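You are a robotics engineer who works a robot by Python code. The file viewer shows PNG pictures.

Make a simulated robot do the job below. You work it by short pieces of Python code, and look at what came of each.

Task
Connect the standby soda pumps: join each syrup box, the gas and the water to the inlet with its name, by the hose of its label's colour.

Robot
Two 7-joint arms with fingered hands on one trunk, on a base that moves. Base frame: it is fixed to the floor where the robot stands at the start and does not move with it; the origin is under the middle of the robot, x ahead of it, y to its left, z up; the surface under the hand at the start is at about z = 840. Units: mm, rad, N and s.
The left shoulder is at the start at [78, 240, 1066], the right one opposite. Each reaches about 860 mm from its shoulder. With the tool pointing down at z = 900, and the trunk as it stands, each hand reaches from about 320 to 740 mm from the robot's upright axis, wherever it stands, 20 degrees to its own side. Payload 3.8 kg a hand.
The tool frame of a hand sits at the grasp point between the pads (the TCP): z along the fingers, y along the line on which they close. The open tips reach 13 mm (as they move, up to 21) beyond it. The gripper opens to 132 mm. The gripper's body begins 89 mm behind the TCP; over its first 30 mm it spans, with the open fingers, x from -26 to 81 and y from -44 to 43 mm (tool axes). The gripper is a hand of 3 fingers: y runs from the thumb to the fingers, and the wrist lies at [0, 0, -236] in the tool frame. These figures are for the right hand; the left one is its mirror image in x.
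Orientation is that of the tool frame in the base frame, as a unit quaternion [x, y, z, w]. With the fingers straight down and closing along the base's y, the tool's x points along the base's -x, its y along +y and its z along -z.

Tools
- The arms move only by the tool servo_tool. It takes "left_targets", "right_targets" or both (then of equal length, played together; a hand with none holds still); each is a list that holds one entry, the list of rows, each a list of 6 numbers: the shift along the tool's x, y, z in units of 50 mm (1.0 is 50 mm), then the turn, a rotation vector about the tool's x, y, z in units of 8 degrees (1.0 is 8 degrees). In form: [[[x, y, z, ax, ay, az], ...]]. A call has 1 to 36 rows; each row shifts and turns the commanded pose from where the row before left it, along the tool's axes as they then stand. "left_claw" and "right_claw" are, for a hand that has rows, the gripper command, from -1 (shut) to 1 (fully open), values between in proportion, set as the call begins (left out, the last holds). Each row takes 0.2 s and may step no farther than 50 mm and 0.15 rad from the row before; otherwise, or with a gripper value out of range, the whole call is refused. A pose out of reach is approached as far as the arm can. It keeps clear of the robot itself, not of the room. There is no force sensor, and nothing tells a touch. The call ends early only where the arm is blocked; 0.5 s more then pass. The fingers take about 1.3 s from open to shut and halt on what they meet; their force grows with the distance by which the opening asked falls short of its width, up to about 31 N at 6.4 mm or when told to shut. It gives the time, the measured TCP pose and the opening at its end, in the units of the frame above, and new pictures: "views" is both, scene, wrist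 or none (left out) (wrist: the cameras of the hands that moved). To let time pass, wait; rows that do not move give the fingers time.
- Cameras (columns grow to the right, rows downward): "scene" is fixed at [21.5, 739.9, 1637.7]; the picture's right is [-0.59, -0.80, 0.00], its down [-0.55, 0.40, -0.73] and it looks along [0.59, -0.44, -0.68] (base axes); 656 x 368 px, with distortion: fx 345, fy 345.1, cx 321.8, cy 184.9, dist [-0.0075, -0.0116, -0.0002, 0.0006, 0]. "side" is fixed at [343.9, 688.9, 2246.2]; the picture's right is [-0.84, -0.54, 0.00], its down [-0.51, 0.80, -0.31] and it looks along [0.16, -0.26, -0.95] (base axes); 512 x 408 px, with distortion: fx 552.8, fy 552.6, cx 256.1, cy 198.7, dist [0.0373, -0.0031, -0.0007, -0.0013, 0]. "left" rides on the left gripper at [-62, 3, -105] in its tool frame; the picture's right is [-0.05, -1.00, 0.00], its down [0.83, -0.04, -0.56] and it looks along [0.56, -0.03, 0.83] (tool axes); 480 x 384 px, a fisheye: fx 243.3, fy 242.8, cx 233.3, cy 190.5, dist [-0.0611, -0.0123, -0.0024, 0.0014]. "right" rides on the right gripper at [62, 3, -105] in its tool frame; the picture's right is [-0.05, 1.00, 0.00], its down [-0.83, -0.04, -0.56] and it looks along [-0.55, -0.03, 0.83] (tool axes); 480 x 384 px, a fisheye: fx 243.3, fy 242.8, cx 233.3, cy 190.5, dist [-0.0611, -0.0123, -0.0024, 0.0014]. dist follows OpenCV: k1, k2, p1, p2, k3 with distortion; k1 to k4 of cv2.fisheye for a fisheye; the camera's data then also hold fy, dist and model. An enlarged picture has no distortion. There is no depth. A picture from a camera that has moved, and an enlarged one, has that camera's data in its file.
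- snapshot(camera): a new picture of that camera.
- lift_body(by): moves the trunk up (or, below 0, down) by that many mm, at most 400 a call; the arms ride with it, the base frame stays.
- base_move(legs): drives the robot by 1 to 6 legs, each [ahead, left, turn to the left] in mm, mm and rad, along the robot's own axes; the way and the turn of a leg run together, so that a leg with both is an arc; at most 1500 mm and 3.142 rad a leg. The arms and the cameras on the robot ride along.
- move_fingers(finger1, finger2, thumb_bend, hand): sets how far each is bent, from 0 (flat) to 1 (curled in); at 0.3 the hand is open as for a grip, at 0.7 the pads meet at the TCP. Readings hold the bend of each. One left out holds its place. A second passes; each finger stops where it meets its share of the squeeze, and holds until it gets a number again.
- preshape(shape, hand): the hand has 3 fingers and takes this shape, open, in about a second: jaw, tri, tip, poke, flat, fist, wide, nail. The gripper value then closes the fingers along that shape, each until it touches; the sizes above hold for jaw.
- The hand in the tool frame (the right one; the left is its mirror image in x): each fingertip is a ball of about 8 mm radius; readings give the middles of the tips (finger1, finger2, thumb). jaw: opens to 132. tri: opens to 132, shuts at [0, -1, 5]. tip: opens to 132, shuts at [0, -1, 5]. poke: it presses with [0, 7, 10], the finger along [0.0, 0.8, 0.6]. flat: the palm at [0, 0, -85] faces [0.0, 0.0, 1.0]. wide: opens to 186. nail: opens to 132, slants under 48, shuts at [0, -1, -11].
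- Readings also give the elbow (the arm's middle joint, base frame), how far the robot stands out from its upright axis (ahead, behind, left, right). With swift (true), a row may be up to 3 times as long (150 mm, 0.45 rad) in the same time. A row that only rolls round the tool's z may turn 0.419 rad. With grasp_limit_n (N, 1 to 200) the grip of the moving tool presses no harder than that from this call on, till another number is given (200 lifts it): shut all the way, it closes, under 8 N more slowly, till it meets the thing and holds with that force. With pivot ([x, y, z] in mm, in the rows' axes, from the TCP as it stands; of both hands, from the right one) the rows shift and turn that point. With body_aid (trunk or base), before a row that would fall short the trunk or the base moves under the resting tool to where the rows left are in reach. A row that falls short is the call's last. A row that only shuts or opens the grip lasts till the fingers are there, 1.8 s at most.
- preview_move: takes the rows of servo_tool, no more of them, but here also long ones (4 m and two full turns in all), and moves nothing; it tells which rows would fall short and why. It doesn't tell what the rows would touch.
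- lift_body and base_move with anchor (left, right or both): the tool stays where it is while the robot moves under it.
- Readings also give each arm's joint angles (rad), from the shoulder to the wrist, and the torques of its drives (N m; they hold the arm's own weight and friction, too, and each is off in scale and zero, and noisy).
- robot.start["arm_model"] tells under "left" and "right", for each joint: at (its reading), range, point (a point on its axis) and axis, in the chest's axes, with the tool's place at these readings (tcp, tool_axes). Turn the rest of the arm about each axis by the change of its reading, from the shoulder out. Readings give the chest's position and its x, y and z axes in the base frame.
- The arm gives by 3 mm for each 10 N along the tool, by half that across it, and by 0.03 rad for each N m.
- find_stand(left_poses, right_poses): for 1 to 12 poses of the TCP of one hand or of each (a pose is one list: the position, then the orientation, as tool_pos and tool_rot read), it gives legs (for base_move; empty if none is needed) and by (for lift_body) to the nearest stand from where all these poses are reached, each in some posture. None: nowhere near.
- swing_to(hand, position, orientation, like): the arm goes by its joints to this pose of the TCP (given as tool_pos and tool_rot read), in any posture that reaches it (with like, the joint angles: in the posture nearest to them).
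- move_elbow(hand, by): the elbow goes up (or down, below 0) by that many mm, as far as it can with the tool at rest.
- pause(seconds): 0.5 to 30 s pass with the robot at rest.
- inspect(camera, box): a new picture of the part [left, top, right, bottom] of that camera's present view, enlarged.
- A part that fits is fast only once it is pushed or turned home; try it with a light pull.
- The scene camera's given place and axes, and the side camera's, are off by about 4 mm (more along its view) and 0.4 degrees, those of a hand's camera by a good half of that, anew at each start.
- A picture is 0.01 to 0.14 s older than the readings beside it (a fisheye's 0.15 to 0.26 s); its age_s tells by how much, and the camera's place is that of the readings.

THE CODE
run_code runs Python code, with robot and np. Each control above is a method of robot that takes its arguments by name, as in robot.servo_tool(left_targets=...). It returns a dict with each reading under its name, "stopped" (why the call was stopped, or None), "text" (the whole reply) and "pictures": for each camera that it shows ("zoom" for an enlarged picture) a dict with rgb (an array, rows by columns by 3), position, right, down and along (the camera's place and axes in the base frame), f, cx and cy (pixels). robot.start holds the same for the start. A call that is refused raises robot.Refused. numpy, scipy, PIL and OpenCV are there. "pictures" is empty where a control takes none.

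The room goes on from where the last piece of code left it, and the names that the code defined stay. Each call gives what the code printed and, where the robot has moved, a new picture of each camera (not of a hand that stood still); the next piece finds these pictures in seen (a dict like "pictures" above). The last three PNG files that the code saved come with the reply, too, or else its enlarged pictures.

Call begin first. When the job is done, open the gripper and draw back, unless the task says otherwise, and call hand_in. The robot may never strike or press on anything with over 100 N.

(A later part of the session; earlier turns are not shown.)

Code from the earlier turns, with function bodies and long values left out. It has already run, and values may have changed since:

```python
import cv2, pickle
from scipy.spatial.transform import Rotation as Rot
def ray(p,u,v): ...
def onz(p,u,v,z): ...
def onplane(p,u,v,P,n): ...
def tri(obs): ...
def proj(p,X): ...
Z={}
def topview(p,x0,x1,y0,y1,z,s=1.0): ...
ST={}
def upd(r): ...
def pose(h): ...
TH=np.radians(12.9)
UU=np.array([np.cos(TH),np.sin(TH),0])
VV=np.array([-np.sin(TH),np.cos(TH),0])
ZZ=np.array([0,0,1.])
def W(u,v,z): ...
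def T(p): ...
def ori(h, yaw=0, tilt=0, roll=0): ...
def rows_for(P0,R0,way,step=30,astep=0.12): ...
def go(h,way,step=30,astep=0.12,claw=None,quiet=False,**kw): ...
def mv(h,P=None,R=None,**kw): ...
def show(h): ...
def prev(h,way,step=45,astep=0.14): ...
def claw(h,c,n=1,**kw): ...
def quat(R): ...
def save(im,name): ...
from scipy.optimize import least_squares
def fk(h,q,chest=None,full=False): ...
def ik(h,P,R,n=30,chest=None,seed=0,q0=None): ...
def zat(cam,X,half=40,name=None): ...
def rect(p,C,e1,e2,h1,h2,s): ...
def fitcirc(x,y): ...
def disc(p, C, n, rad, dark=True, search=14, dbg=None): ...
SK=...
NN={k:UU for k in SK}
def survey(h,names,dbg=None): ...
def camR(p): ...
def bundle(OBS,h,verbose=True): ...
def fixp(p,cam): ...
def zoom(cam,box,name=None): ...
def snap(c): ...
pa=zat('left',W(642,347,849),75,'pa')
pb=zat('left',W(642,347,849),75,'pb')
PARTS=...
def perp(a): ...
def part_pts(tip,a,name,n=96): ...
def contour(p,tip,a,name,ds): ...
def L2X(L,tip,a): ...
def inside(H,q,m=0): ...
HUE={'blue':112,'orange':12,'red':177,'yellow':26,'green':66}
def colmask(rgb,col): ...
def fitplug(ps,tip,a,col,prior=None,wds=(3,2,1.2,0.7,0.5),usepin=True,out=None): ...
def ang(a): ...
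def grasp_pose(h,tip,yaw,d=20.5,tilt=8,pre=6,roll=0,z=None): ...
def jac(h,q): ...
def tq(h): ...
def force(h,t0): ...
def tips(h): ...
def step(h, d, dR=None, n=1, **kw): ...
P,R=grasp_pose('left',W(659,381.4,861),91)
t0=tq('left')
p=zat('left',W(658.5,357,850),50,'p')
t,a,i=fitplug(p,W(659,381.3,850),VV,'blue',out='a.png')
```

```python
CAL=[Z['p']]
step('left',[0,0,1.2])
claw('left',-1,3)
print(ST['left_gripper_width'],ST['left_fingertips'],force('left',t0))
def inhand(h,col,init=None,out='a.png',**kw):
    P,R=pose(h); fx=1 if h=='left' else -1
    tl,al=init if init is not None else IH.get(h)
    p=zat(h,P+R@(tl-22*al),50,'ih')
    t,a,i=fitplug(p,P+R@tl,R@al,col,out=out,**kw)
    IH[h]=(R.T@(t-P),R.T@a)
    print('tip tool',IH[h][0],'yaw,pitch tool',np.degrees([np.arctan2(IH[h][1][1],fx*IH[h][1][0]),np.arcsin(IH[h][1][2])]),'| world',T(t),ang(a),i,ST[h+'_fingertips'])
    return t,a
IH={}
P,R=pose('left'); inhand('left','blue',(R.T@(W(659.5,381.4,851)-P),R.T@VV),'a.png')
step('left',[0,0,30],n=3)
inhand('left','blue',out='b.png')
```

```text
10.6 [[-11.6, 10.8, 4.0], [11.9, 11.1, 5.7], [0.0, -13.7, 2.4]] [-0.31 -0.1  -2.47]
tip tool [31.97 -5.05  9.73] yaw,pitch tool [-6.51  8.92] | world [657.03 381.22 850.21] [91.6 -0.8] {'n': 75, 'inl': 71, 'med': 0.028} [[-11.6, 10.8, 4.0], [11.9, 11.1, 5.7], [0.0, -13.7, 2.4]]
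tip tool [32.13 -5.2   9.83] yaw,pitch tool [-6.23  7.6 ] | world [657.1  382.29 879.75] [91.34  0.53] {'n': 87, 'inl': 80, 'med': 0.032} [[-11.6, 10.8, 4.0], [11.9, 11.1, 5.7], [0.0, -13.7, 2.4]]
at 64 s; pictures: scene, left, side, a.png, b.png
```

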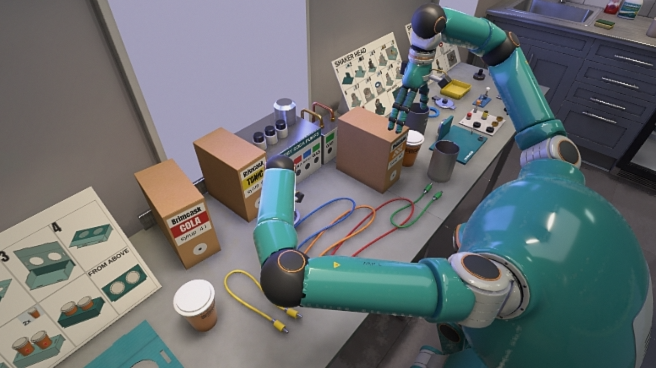

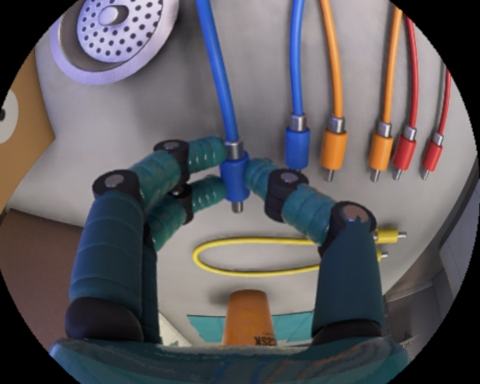

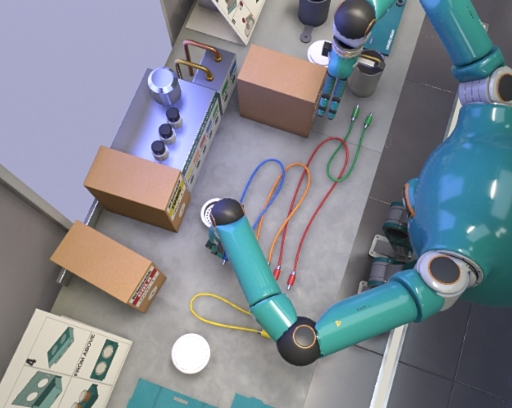

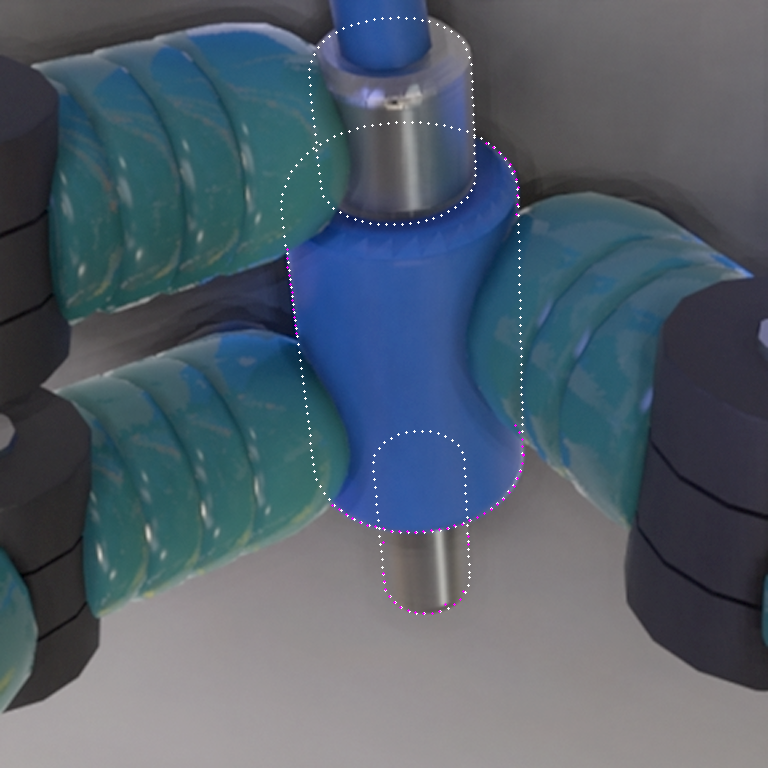

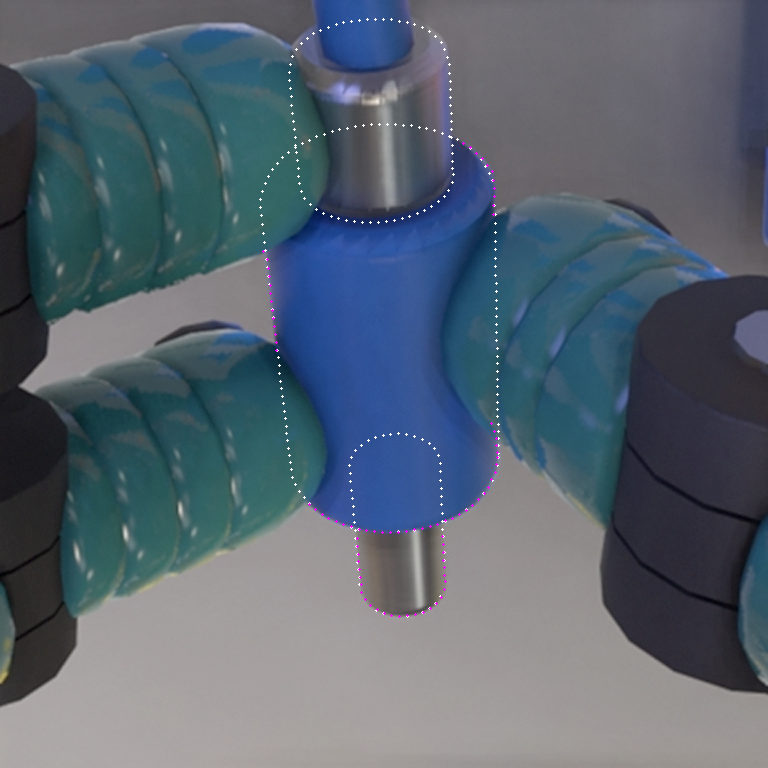

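```python
def plug_target(h,tip,yaw=0,pitch=0,roll=0):
    # hand pose that puts the held plug's tip at tip, pointing along yaw/pitch; roll about the plug's axis
    tl,al=IH[h]
    Rn=ori(h,0,0,0); a0=Rn@al; y0,p0=np.radians(ang(a0))
    R=(Rot.from_euler('z',TH+np.radians(yaw))*Rot.from_euler('y',-np.radians(pitch))*Rot.from_euler('x',np.radians(roll))*Rot.from_euler('y',p0)*Rot.from_euler('z',-y0-TH)).as_matrix()@Rn
    return tip-R@tl,R
way=[plug_target('left',W(655,350,935),88),plug_target('left',W(670,260,970),60),plug_target('left',W(710,160,965),25),plug_target('left',W(750,90,935),5)]
prev('left',way+[plug_target('left',SK['water']+14*UU,0)])
go('left',way,step=15,astep=0.07)
inhand('left','blue',out='a.png')
```

```text
17 every row is in reach
left fingertips at the last pose, as now bent (base frame): [[748.0, 222.0, 892.0], [772.0, 225.0, 894.0], [757.0, 247.0, 894.0]]
left uvz [715.78  83.82 940.2 ] zaxis [ 0.13  0.01 -0.99] w 10.6 q [ 2.13  0.66 -1.31  1.24  1.59 -1.61 -0.54] elb [ 512.61  325.99 1142.2 ]
tip tool [32.64 -4.24 10.03] yaw,pitch tool [-5.9   7.18] | world [749.55  87.37 934.64] [4.51 0.46] {'n': 85, 'inl': 78, 'med': 0.028} [[-11.6, 10.8, 4.0], [12.3, 10.1, 5.4], [0.0, -13.7, 2.4]]
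at 71 s; pictures: scene, left, side, a.png
```

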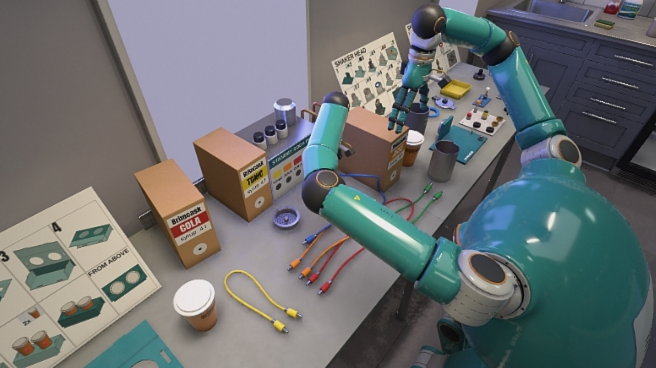

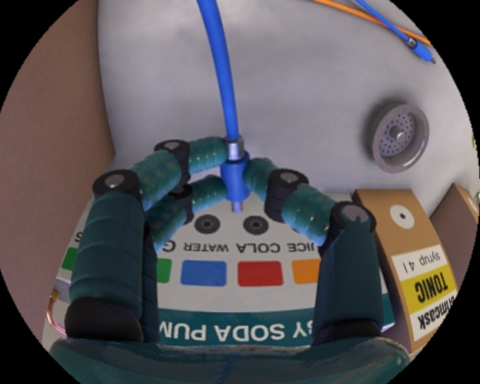

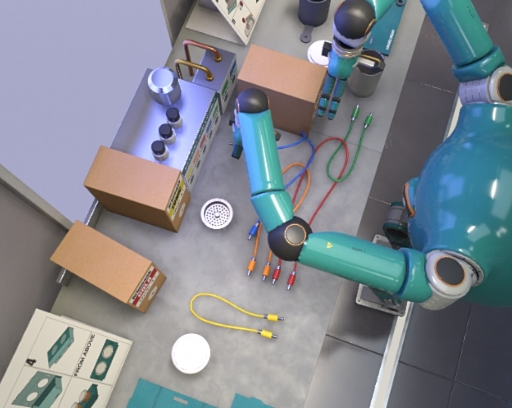

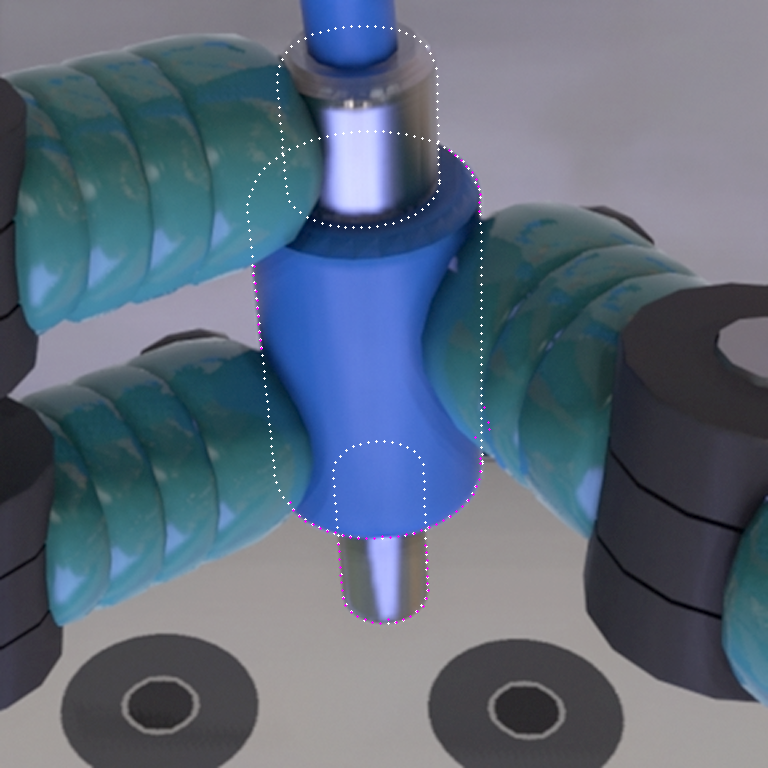

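```python
R0={k:12.12 for k in SK}; R0['Btonic']=19.3; R0['Bcola']=19.3
def sock(h,k,dbg=None,search=6):
    p0=snap(h); d=np.linalg.norm(SK[k]-p0['position']); rad=R0[k]
    p=zat(h,SK[k],max(40,int(243*(rad+8)/d)),'sk')
    f=disc(p,SK[k],NN[k],rad,k[0]!='B',search=search,dbg=dbg)
    if f is None: return None
    X=p['position']+(f['X']-p['position'])*rad/f['r']
    return X,f
def rel(h,k,col,out='a.png'):
    t,a=inhand(h,col,out=out)
    X,f=sock(h,k); n=NN[k]; e=np.cross(ZZ,n); d=t-X
    print('  socket',k,T(X),'r',round(f['r'],2),'n',f['n'],'| tip-socket (in,left,up)',np.array([d@n,d@e,d[2]]),'yaw,pitch',ang(a)-[ang(n)[0],0])
    return t,a,X
go('left',[plug_target('left',SK['water']-30*UU+[0,0,8],0),plug_target('left',SK['water']-14*UU,0)],step=12)
t,a,X=rel('left','water','blue')
for k in ['cola','gas']:
    o=sock('left',k); print(k,o and (T(o[0]),o[1]['r'],o[1]['n']))
```

```text
left uvz [764.22  61.95 896.5 ] zaxis [ 0.13  0.   -0.99] w 10.1 q [ 2.09  0.47 -1.32  0.87  1.55 -1.54 -0.81] elb [ 518.43  266.28 1116.3 ]
tip tool [32.67 -4.89 10.68] yaw,pitch tool [-5.06  4.33] | world [798.33  63.47 890.19] [-0.83  3.11] {'n': 78, 'inl': 64, 'med': 0.05} [[-12.1, 9.1, 4.2], [12.3, 10.1, 5.4], [-0.4, -12.0, 2.4]]
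  socket water [812.9   63.7  891.35] r 12.18 n 120 | tip-socket (in,left,up) [-14.58  -0.22  -1.16] yaw,pitch [-0.83  3.11]
cola (array([813.9 , 109.17, 890.58]), np.float64(12.081052643258502), 32)
gas (array([812.48,  18.54, 891.59]), np.float64(12.221256512906848), 38)
at 76 s; pictures: scene, left, side, a.png
```

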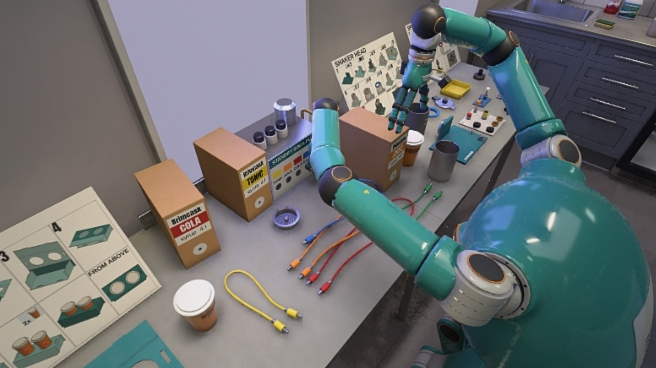

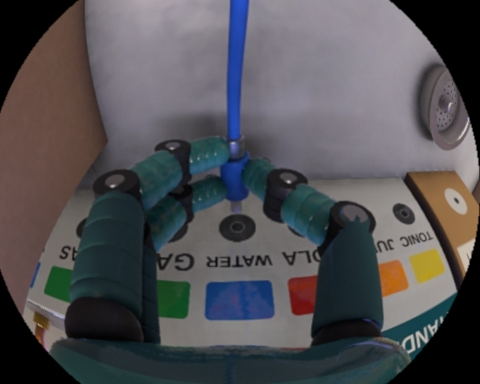

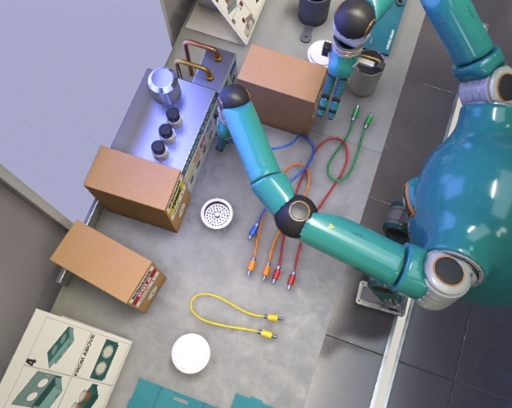

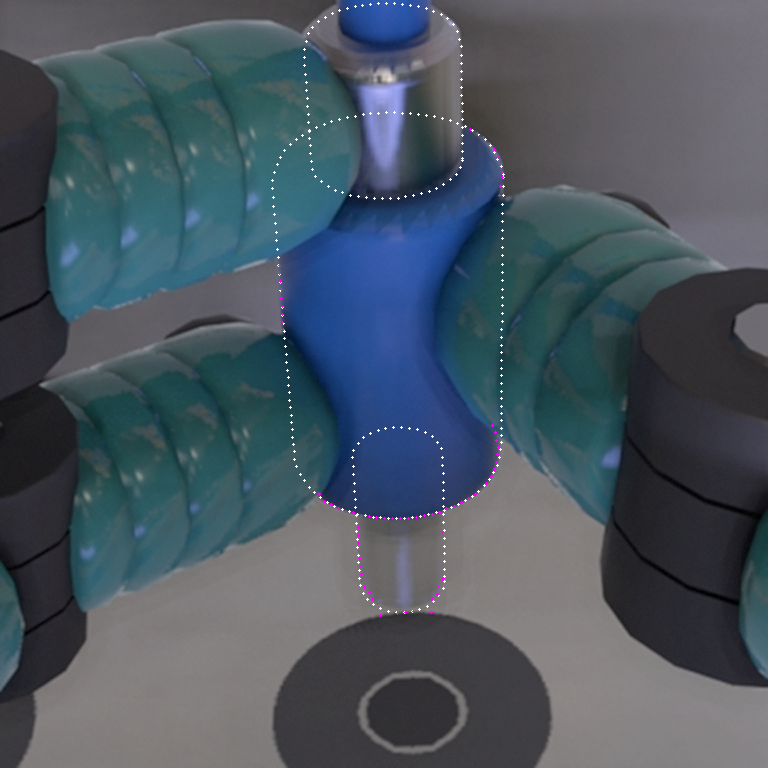

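```python
step('left',W(11,0.2,1.0),n=2)
t0=tq('left')
t,a,X=rel('left','water','blue')
save(cv2.resize(Z['sk']['rgb'],None,fx=1.6,fy=1.6),'b.png')
print(ST['clock'],ST['left_gripper_width'])
```

```text
tip tool [33.23 -3.37 11.84] yaw,pitch tool [-5.18  5.61] | world [809.41  63.16 890.61] [-0.71  1.71] {'n': 77, 'inl': 67, 'med': 0.039} [[-12.1, 9.1, 4.2], [12.3, 10.1, 5.4], [-0.4, -12.0, 2.4]]
  socket water [814.44  62.9  891.08] r 12.02 n 107 | tip-socket (in,left,up) [-5.04  0.26 -0.47] yaw,pitch [-0.71  1.71]
76.8 10.1
at 77 s; pictures: scene, left, side, a.png, b.png
```

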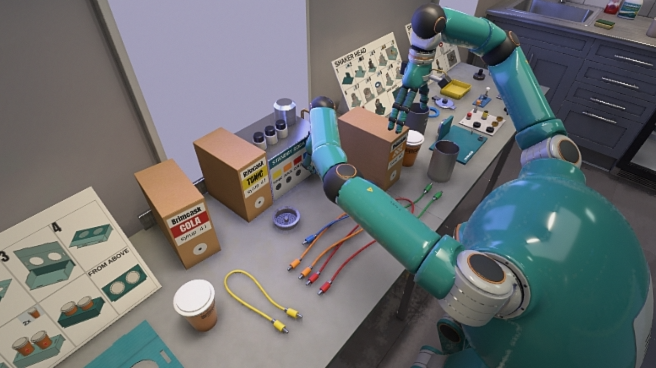

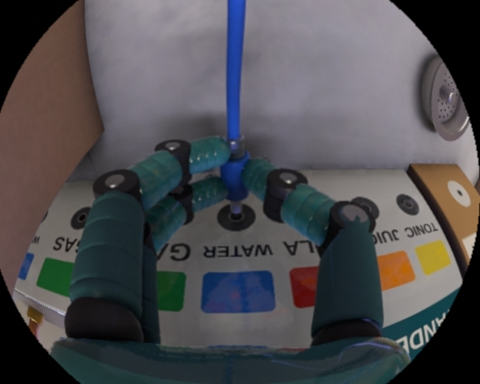

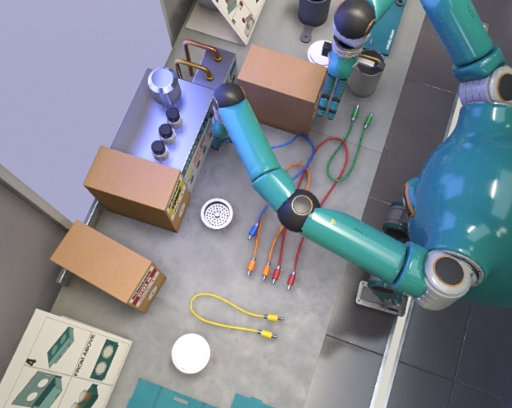

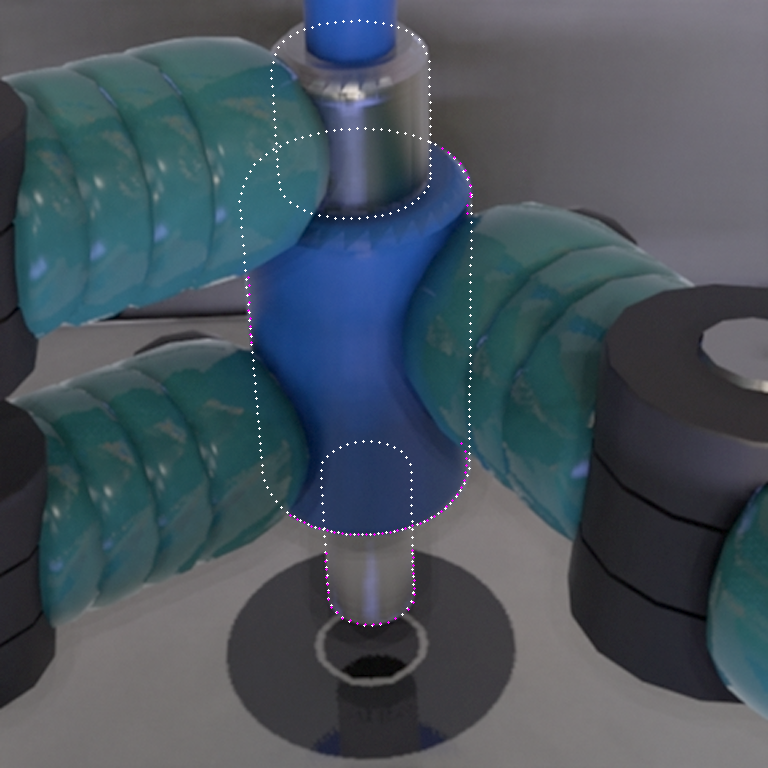

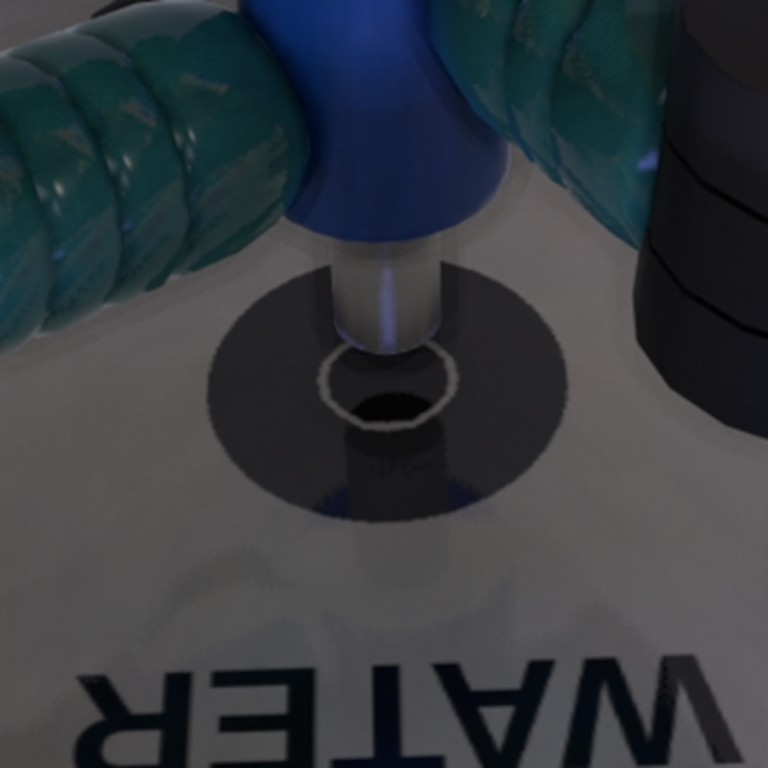

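```python
step('left',W(3.5,-0.2,0.8)); print(force('left',t0))
ims=[]
for i in range(3):
    step('left',W(2.5,0,0)); F=force('left',t0); print(T(pose('left')[0]),F,ST['left_gripper_width'])
    ims.append(zat('left',SK['water']-8*UU,45)['rgb'])
    if F[0]>6: break
save(np.hstack(ims),'b.png')
```

```text
[-0.14  0.17 -0.27]
[781.62  62.68 898.4 ] [ 0.21 -0.23  0.41] 10.4
[782.87  62.3  901.2 ] [ 2.08  0.28 -1.03] 10.2
[787.08  61.43 901.8 ] [ 1.97  0.53 -1.2 ] 9.5
at 79 s; pictures: scene, left, side, b.png
```

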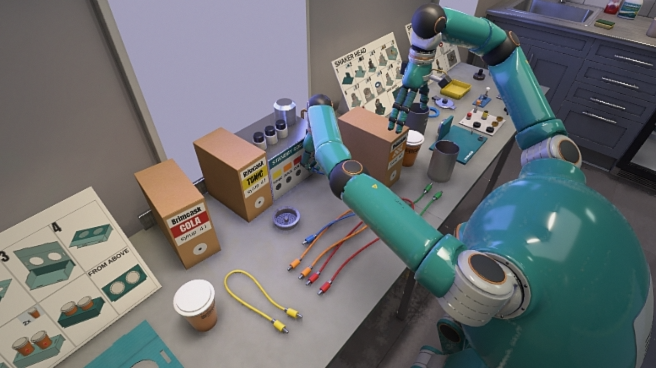

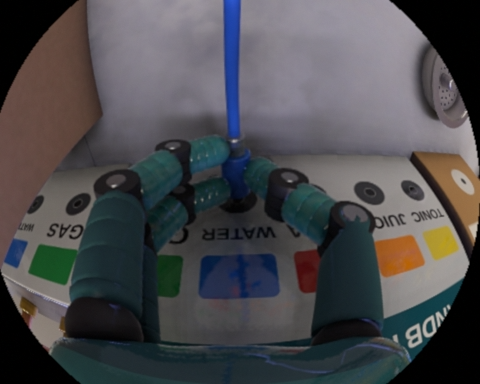

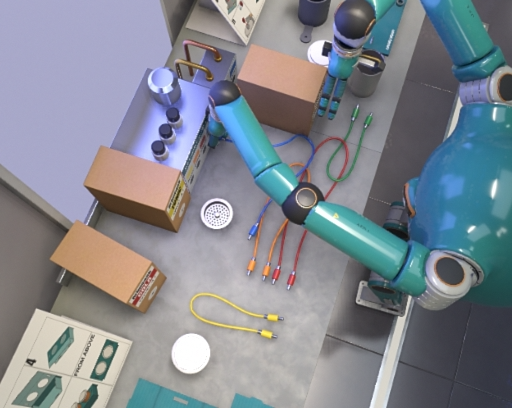

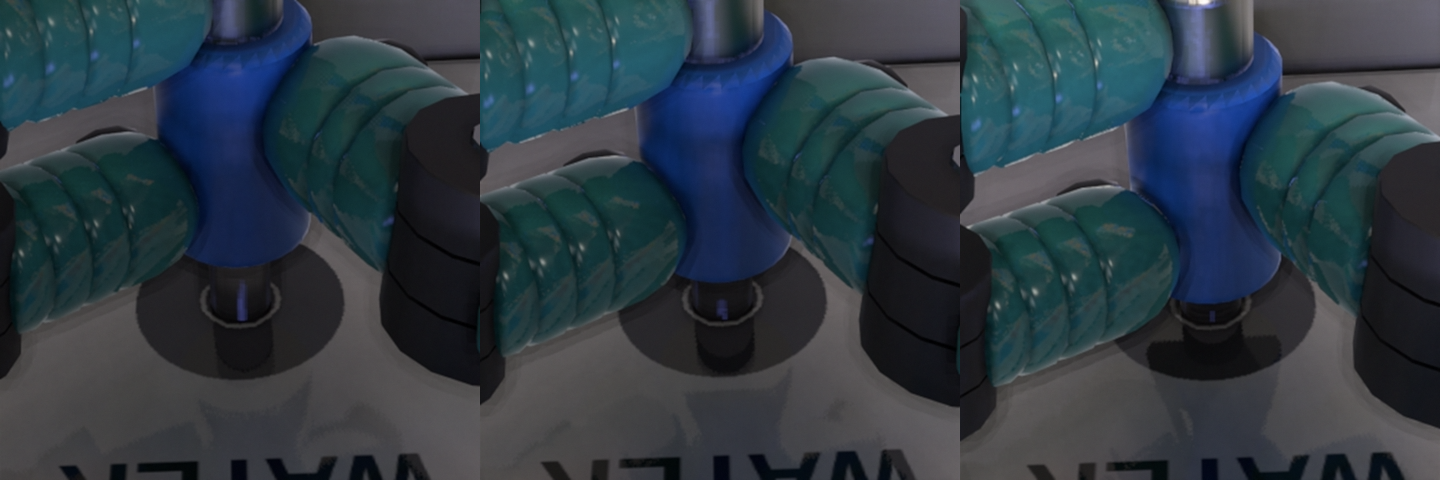

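```python
ims=[]
for i in range(4):
    step('left',W(2.5,0,-1 if i<2 else 0)); F=force('left',t0); print(T(pose('left')[0]),F,ST['left_gripper_width'],ST['chest position'],ST['left_joint angles'])
    ims.append(zat('left',SK['water']-8*UU,45)['rgb'])
    if F[0]>10: break
save(np.hstack(ims),'b.png')
t,a=inhand('left','blue',usepin=False)
```

```text
[787.45  61.25 899.6 ] [ 3.51  0.53 -2.02] 10.3 [132.1, 92.6, 1078.9] [2.115, 0.358, -1.314, 0.613, 1.543, -1.536, -0.962]
[789.35  61.94 900.6 ] [ 3.96  0.26 -2.87] 10.2 [131.9, 92.6, 1079.0] [2.121, 0.337, -1.312, 0.562, 1.543, -1.536, -0.991]
[792.29  61.78 900.1 ] [ 3.61  0.25 -3.91] 9.3 [132.2, 92.6, 1078.9] [2.124, 0.323, -1.312, 0.531, 1.543, -1.536, -1.011]
[793.78  61.13 899.7 ] [ 4.84  0.46 -4.28] 9.2 [131.7, 92.4, 1079.0] [2.128, 0.305, -1.311, 0.489, 1.543, -1.536, -1.033]
tip tool [29.03 -3.22 18.15] yaw,pitch tool [ -8.84 -72.84] | world [825.03  61.25 885.34] [ 5.66 79.99] {'n': 56, 'inl': 33, 'med': 0.117} [[-12.0, 12.8, 5.1], [11.8, 10.2, 5.0], [-0.3, -14.1, 3.5]]
at 82 s; pictures: scene, left, side, b.png, a.png
```

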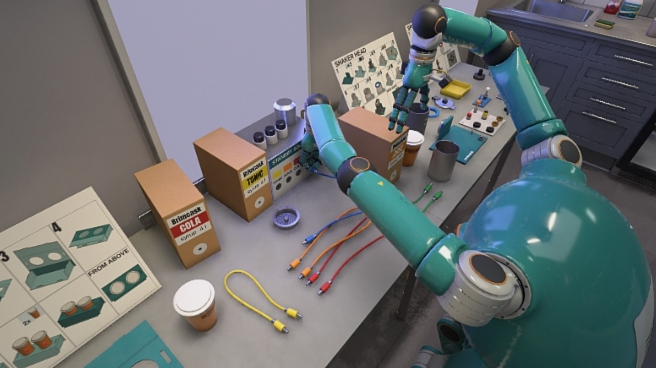

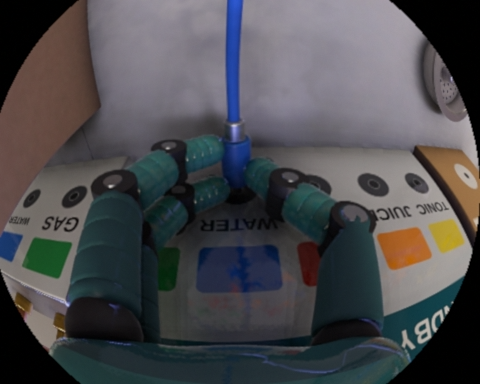

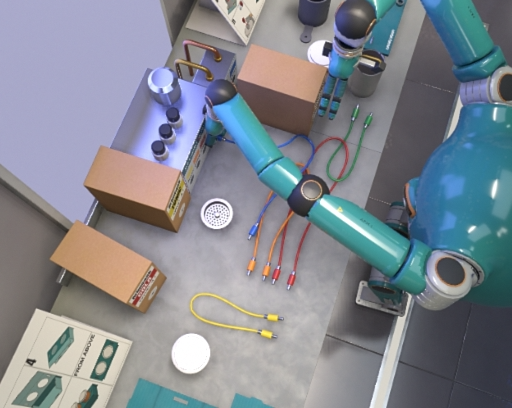

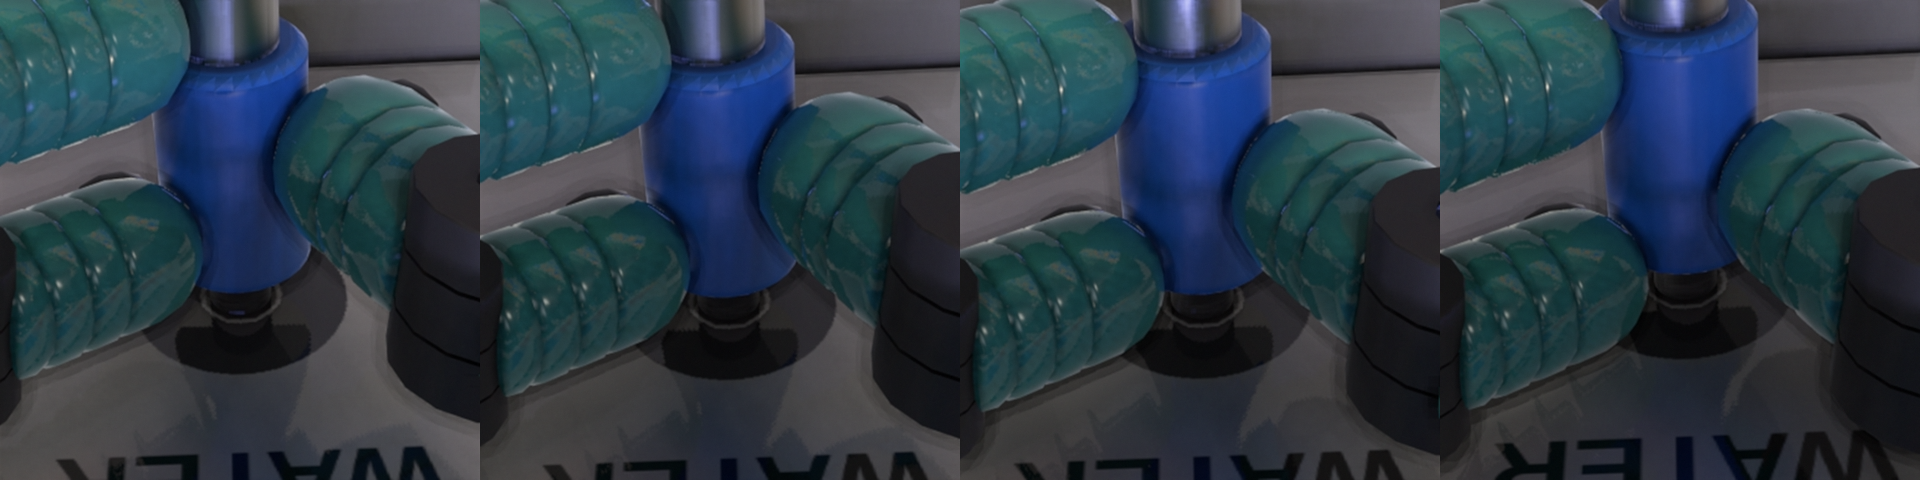

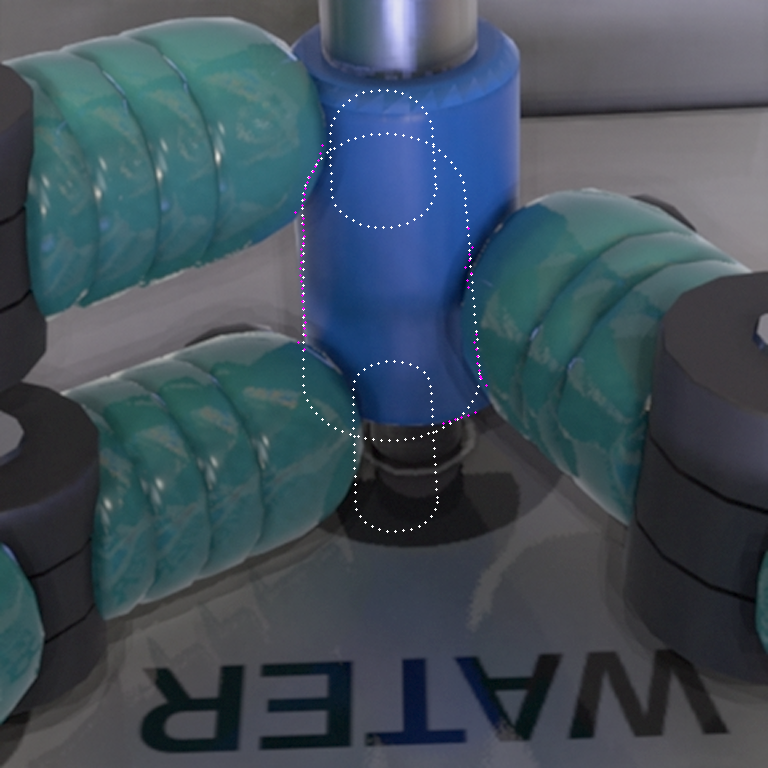

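```python
p=zat('left',SK['water']-24*UU,58,'q')
X,f=sock('left','water'); print(T(X),f['r'],f['n'])
for k in ['juice','tonic']:
    o=sock('left',k); print(k,o and (T(o[0]),o[1]['r'],o[1]['n']))
for d in [5,7]:
    t,a,i=fitplug(p,SK['water']+d*UU,UU,'blue',usepin=False,prior=(0.1,3),out='a.png',wds=(2,1.2,0.7,0.5)); print(T(t),ang(a),i)
print(T(tips('left')))
zoom('scene',[290,135,350,185])
```

```text
[814.22  63.42 889.  ] 12.02744192764638 43
juice (array([812.2 , 154.  , 891.09]), np.float64(12.290390927716448), 120)
tonic (array([812.55, 199.83, 890.78]), np.float64(12.244255417902869), 120)
[819.31  63.45 892.05] [-0.33  5.46] {'n': 68, 'inl': 55, 'med': 0.045}
[819.29  63.45 892.23] [-0.33  5.86] {'n': 67, 'inl': 52, 'med': 0.053}
[[781.25  49.64 893.01]
 [804.99  49.74 896.1 ]
 [795.39  75.18 896.34]]
at 82 s; pictures: a.png
```

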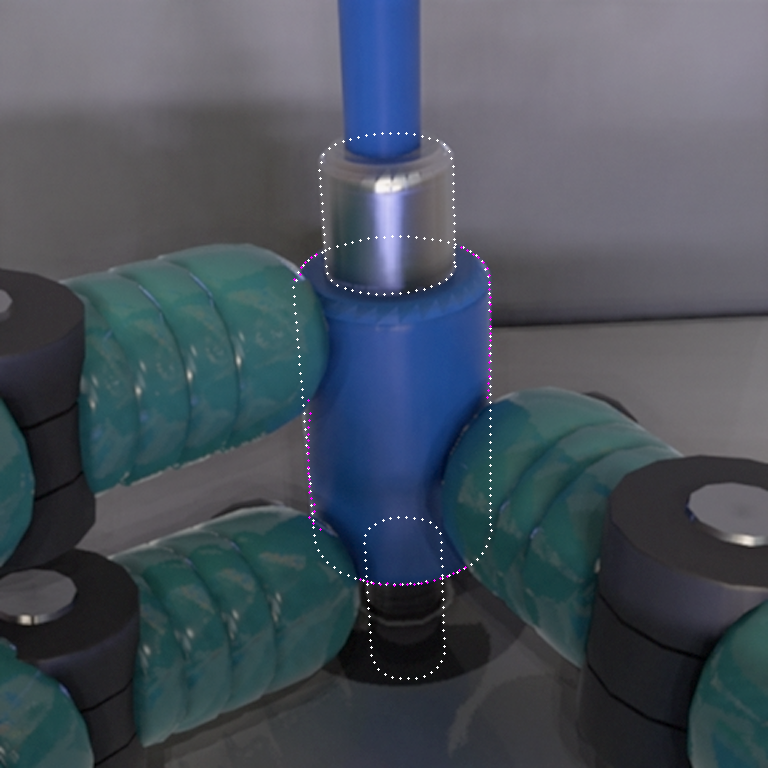

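```python
step('left',W(-1.5,0,0))
claw('left',-0.68,3)
print(ST['left_gripper_width'],T(tips('left')))
p=zat('left',SK['water']-24*UU,58,'q')
t,a,i=fitplug(p,SK['water']+6*UU,UU,'blue',usepin=False,prior=(0.05,2),out='a.png'); print(T(t),ang(a),i)
```

```text
20.9 [[781.01  46.31 891.51]
 [805.58  43.95 895.63]
 [796.86  80.54 894.51]]
[821.68  62.97 892.74] [-4.06  4.23] {'n': 120, 'inl': 88, 'med': 0.053}
at 84 s; pictures: scene, left, side, a.png
```

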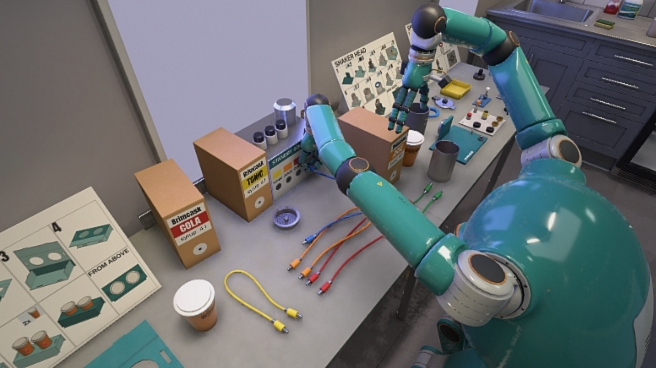

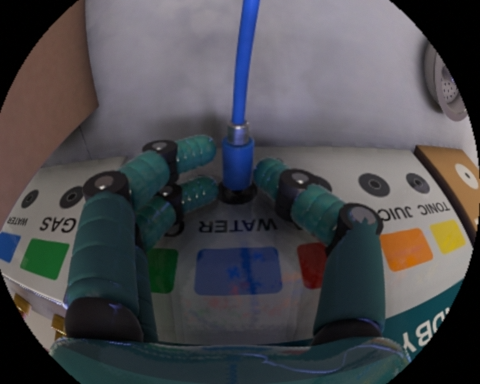

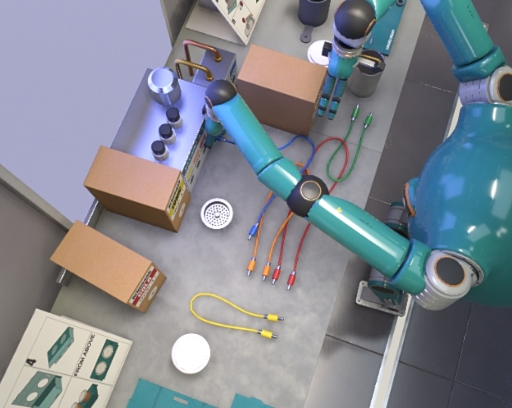

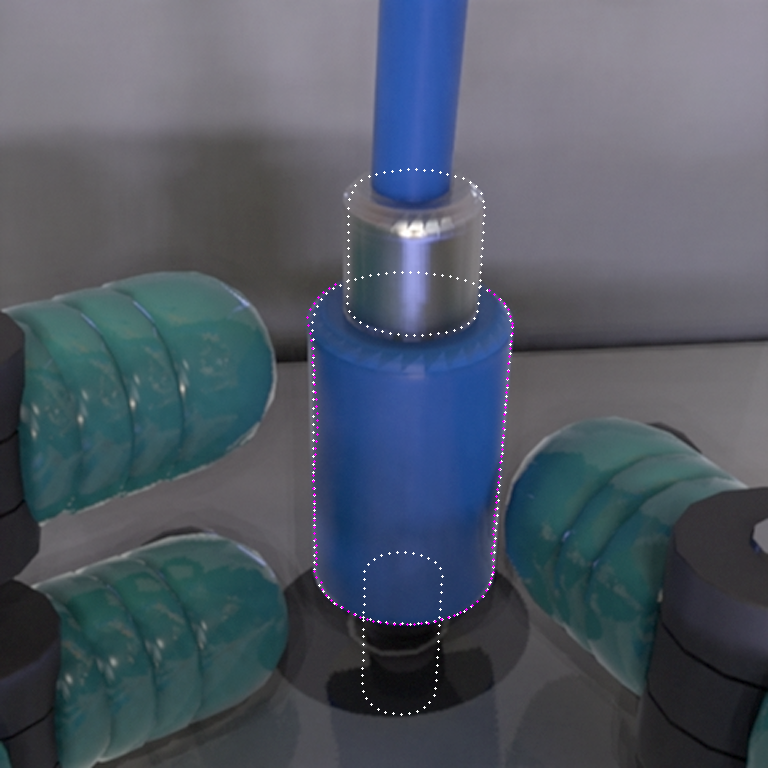

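```python
step('left',W(-9.5,1.2,-5),n=2)
print(T(tips('left')))
claw('left',-1,3); t0=tq('left')
print(ST['left_gripper_width'],T(tips('left')))
ims=[zat('left',SK['water']-18*UU,55)['rgb']]
for i in range(3):
    step('left',W(2.5,0,0)); F=force('left',t0); print(T(pose('left')[0]),F,ST['left_gripper_width'],tq('left')-t0)
    ims.append(zat('left',SK['water']-18*UU,55)['rgb'])
    if F[0]>12: break
save(np.hstack(ims),'b.png')
```

```text
[[769.28  47.91 886.4 ]
 [793.5   45.2  888.91]
 [785.32  84.44 888.93]]
10.2 [[770.04  57.48 887.13]
 [794.73  52.42 888.84]
 [784.83  79.06 889.7 ]]
[783.49  65.03 892.7 ] [ 5.1  -0.87  0.84] 10.3 [ 1.56  0.57 -0.03 -1.06 -0.66  1.03 -0.09]
[786.28  62.85 892.1 ] [ 7.23 -1.41  2.32] 10.4 [ 2.82  1.42  0.15 -1.18 -0.84  1.56 -0.12]
[786.33  62.63 891.9 ] [11.35 -1.15  3.23] 10.4 [ 3.77  3.41 -0.09 -1.71 -1.38  2.34 -0.11]
at 88 s; pictures: scene, left, side, b.png
```

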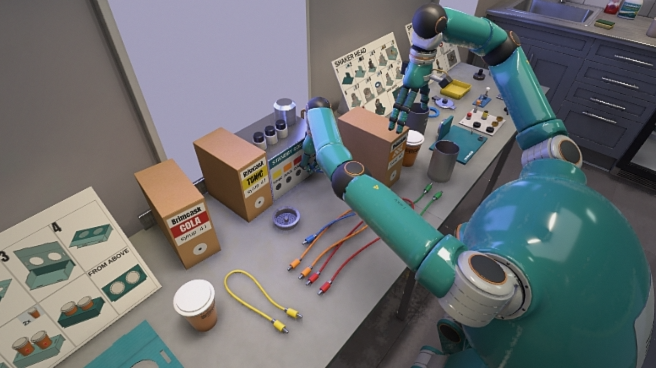

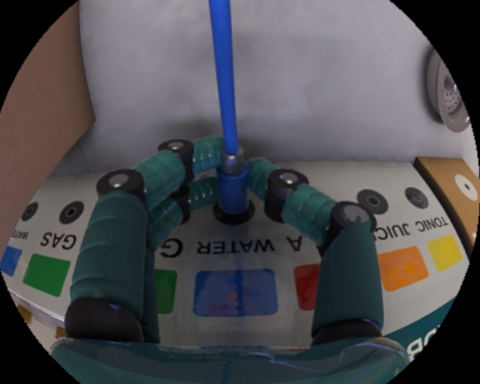

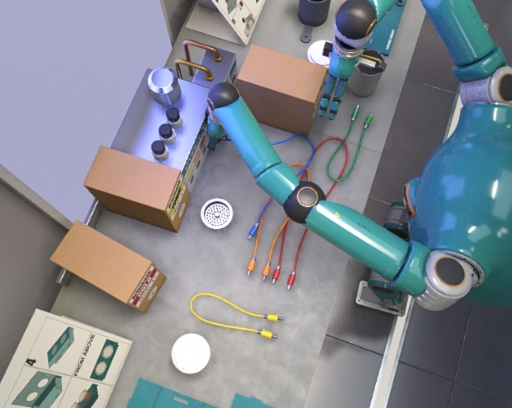

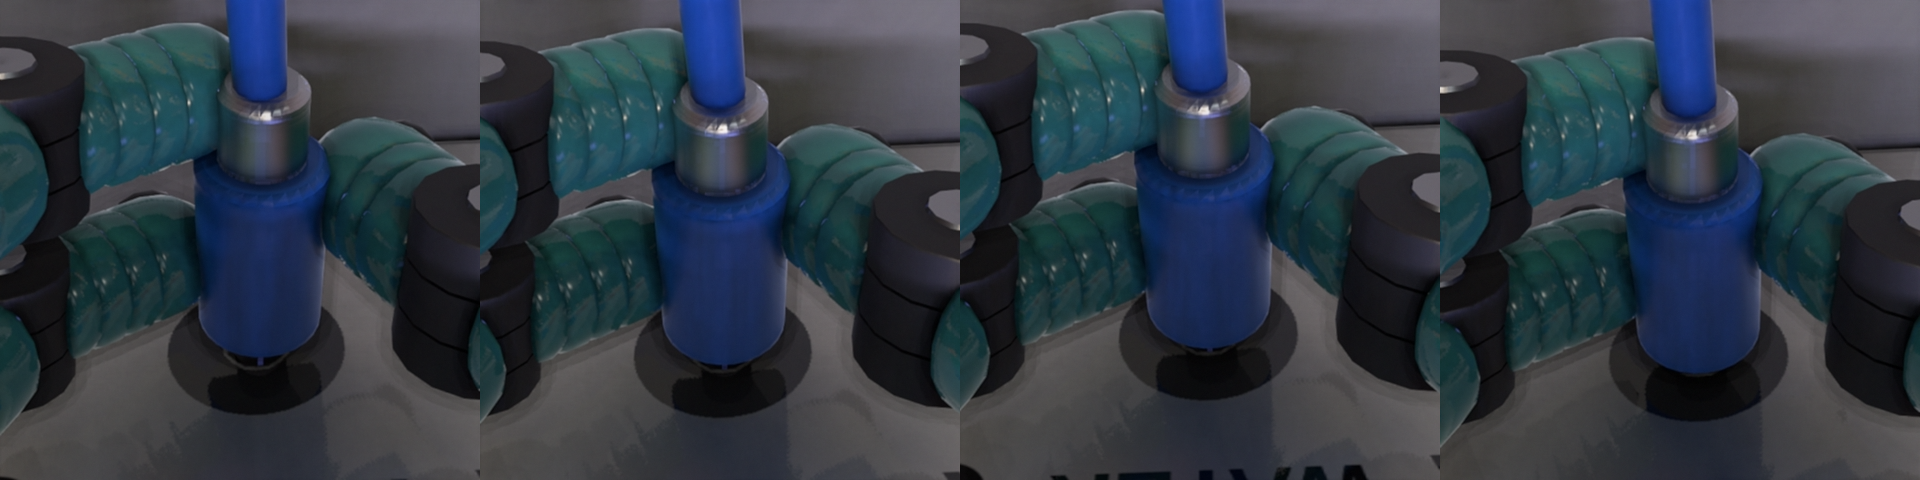

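```python
def seat(h,k,col,d=10,out='a.png',yaw=0,pitch=0,prior=(0.05,1)):
    n=NN[k]; e=np.cross(ZZ,n)
    o=sock(h,k,search=4); X=o[0] if o and o[1]['n']>30 and abs(o[1]['r']/R0[k]-1)<0.03 else SK[k]
    p=zat(h,SK[k]-(30-d)*n,58,'q'); best=None
    for dd in [d-3,d,d+3]:
        a0=n+e*np.tan(np.radians(yaw))+ZZ*np.tan(np.radians(pitch))
        t,a,i=fitplug(p,X+dd*n,a0,col,usepin=False,prior=prior)
        if best is None or i['inl']>best[2]['inl']: best=(t,a,i)
    t,a,i=fitplug(p,best[0],best[1],col,usepin=False,prior=prior,wds=(0.7,0.5,0.5),out=out)
    dd=t-X; c=t-27*a; tp=tips(h)-c
    print('seat',k,'X',T(X),o and (round(o[1]['r'],2),o[1]['n']),'tip-socket',np.array([dd@n,dd@e,dd[2]]),'yaw,pitch',ang(a)-[ang(n)[0],0],i)
    print('   fingertips rel. body centre (in,left,up)',np.round(np.stack([tp@n,tp@e,tp[:,2]],1),1).tolist())
    return t,a,X
t,a,X=seat('left','water','blue',9,pitch=-6)
```

```text
seat water X [814.15  63.86 892.33] (np.float64(12.04), 88) tip-socket [9.18 0.03 0.48] yaw,pitch [-0.93 -0.78] {'n': 100, 'inl': 76, 'med': 0.048}
   fingertips rel. body centre (in,left,up) [[-23.4, -9.5, -6.8], [1.6, -14.5, -5.2], [-8.2, 12.1, -4.1]]
at 88 s; pictures: a.png
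```

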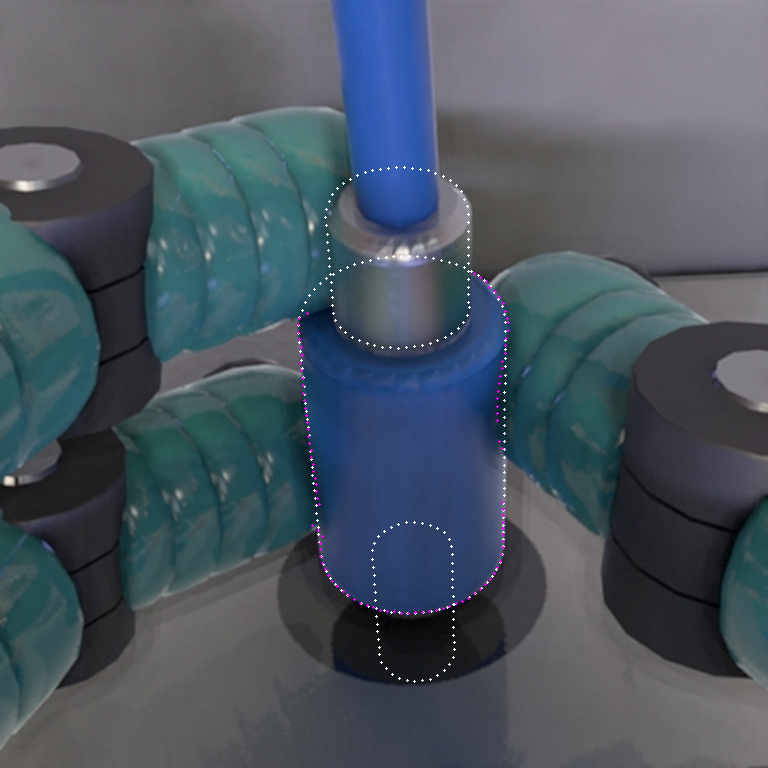

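```python
ims=[]
for d in [(0,0.5,-1.5),(0,0,-1.2),(1.5,0,0),(1.5,0,0)]:
    step('left',W(*d)); F=force('left',t0); print(T(pose('left')[0]),F,ST['left_gripper_width'],tq('left')-t0)
    ims.append(zat('left',SK['water']-18*UU,55)['rgb'])
    if F[0]>18: break
save(np.hstack(ims),'b.png')
t,a,X=seat('left','water','blue',11,pitch=-2)
```

```text
[786.84  62.62 891.6 ] [11.99 -1.37  1.71] 10.4 [ 2.98  3.05 -0.3  -1.74 -1.44  2.45 -0.13]
[790.66  63.18 889.2 ] [ 6.72 -1.04  0.5 ] 10.8 [ 1.38  1.79 -0.21 -0.74 -0.69  1.43 -0.05]
[792.17  63.96 889.3 ] [ 7.9  -0.96  1.51] 10.9 [ 2.42  1.86 -0.5  -1.11 -0.89  1.66 -0.11]
[792.37  63.92 889.5 ] [10.16 -0.82  3.55] 10.9 [ 3.8   3.35 -0.28 -1.45 -1.17  2.14 -0.12]
seat water X [813.13  63.45 893.09] (np.float64(12.17), 76) tip-socket [14.16  0.04  0.49] yaw,pitch [-0.74  0.65] {'n': 108, 'inl': 86, 'med': 0.051}
   fingertips rel. body centre (in,left,up) [[-20.3, -7.1, -9.6], [3.8, -12.7, -7.6], [-6.5, 12.1, -6.1]]
at 90 s; pictures: scene, left, side, b.png, a.png
```

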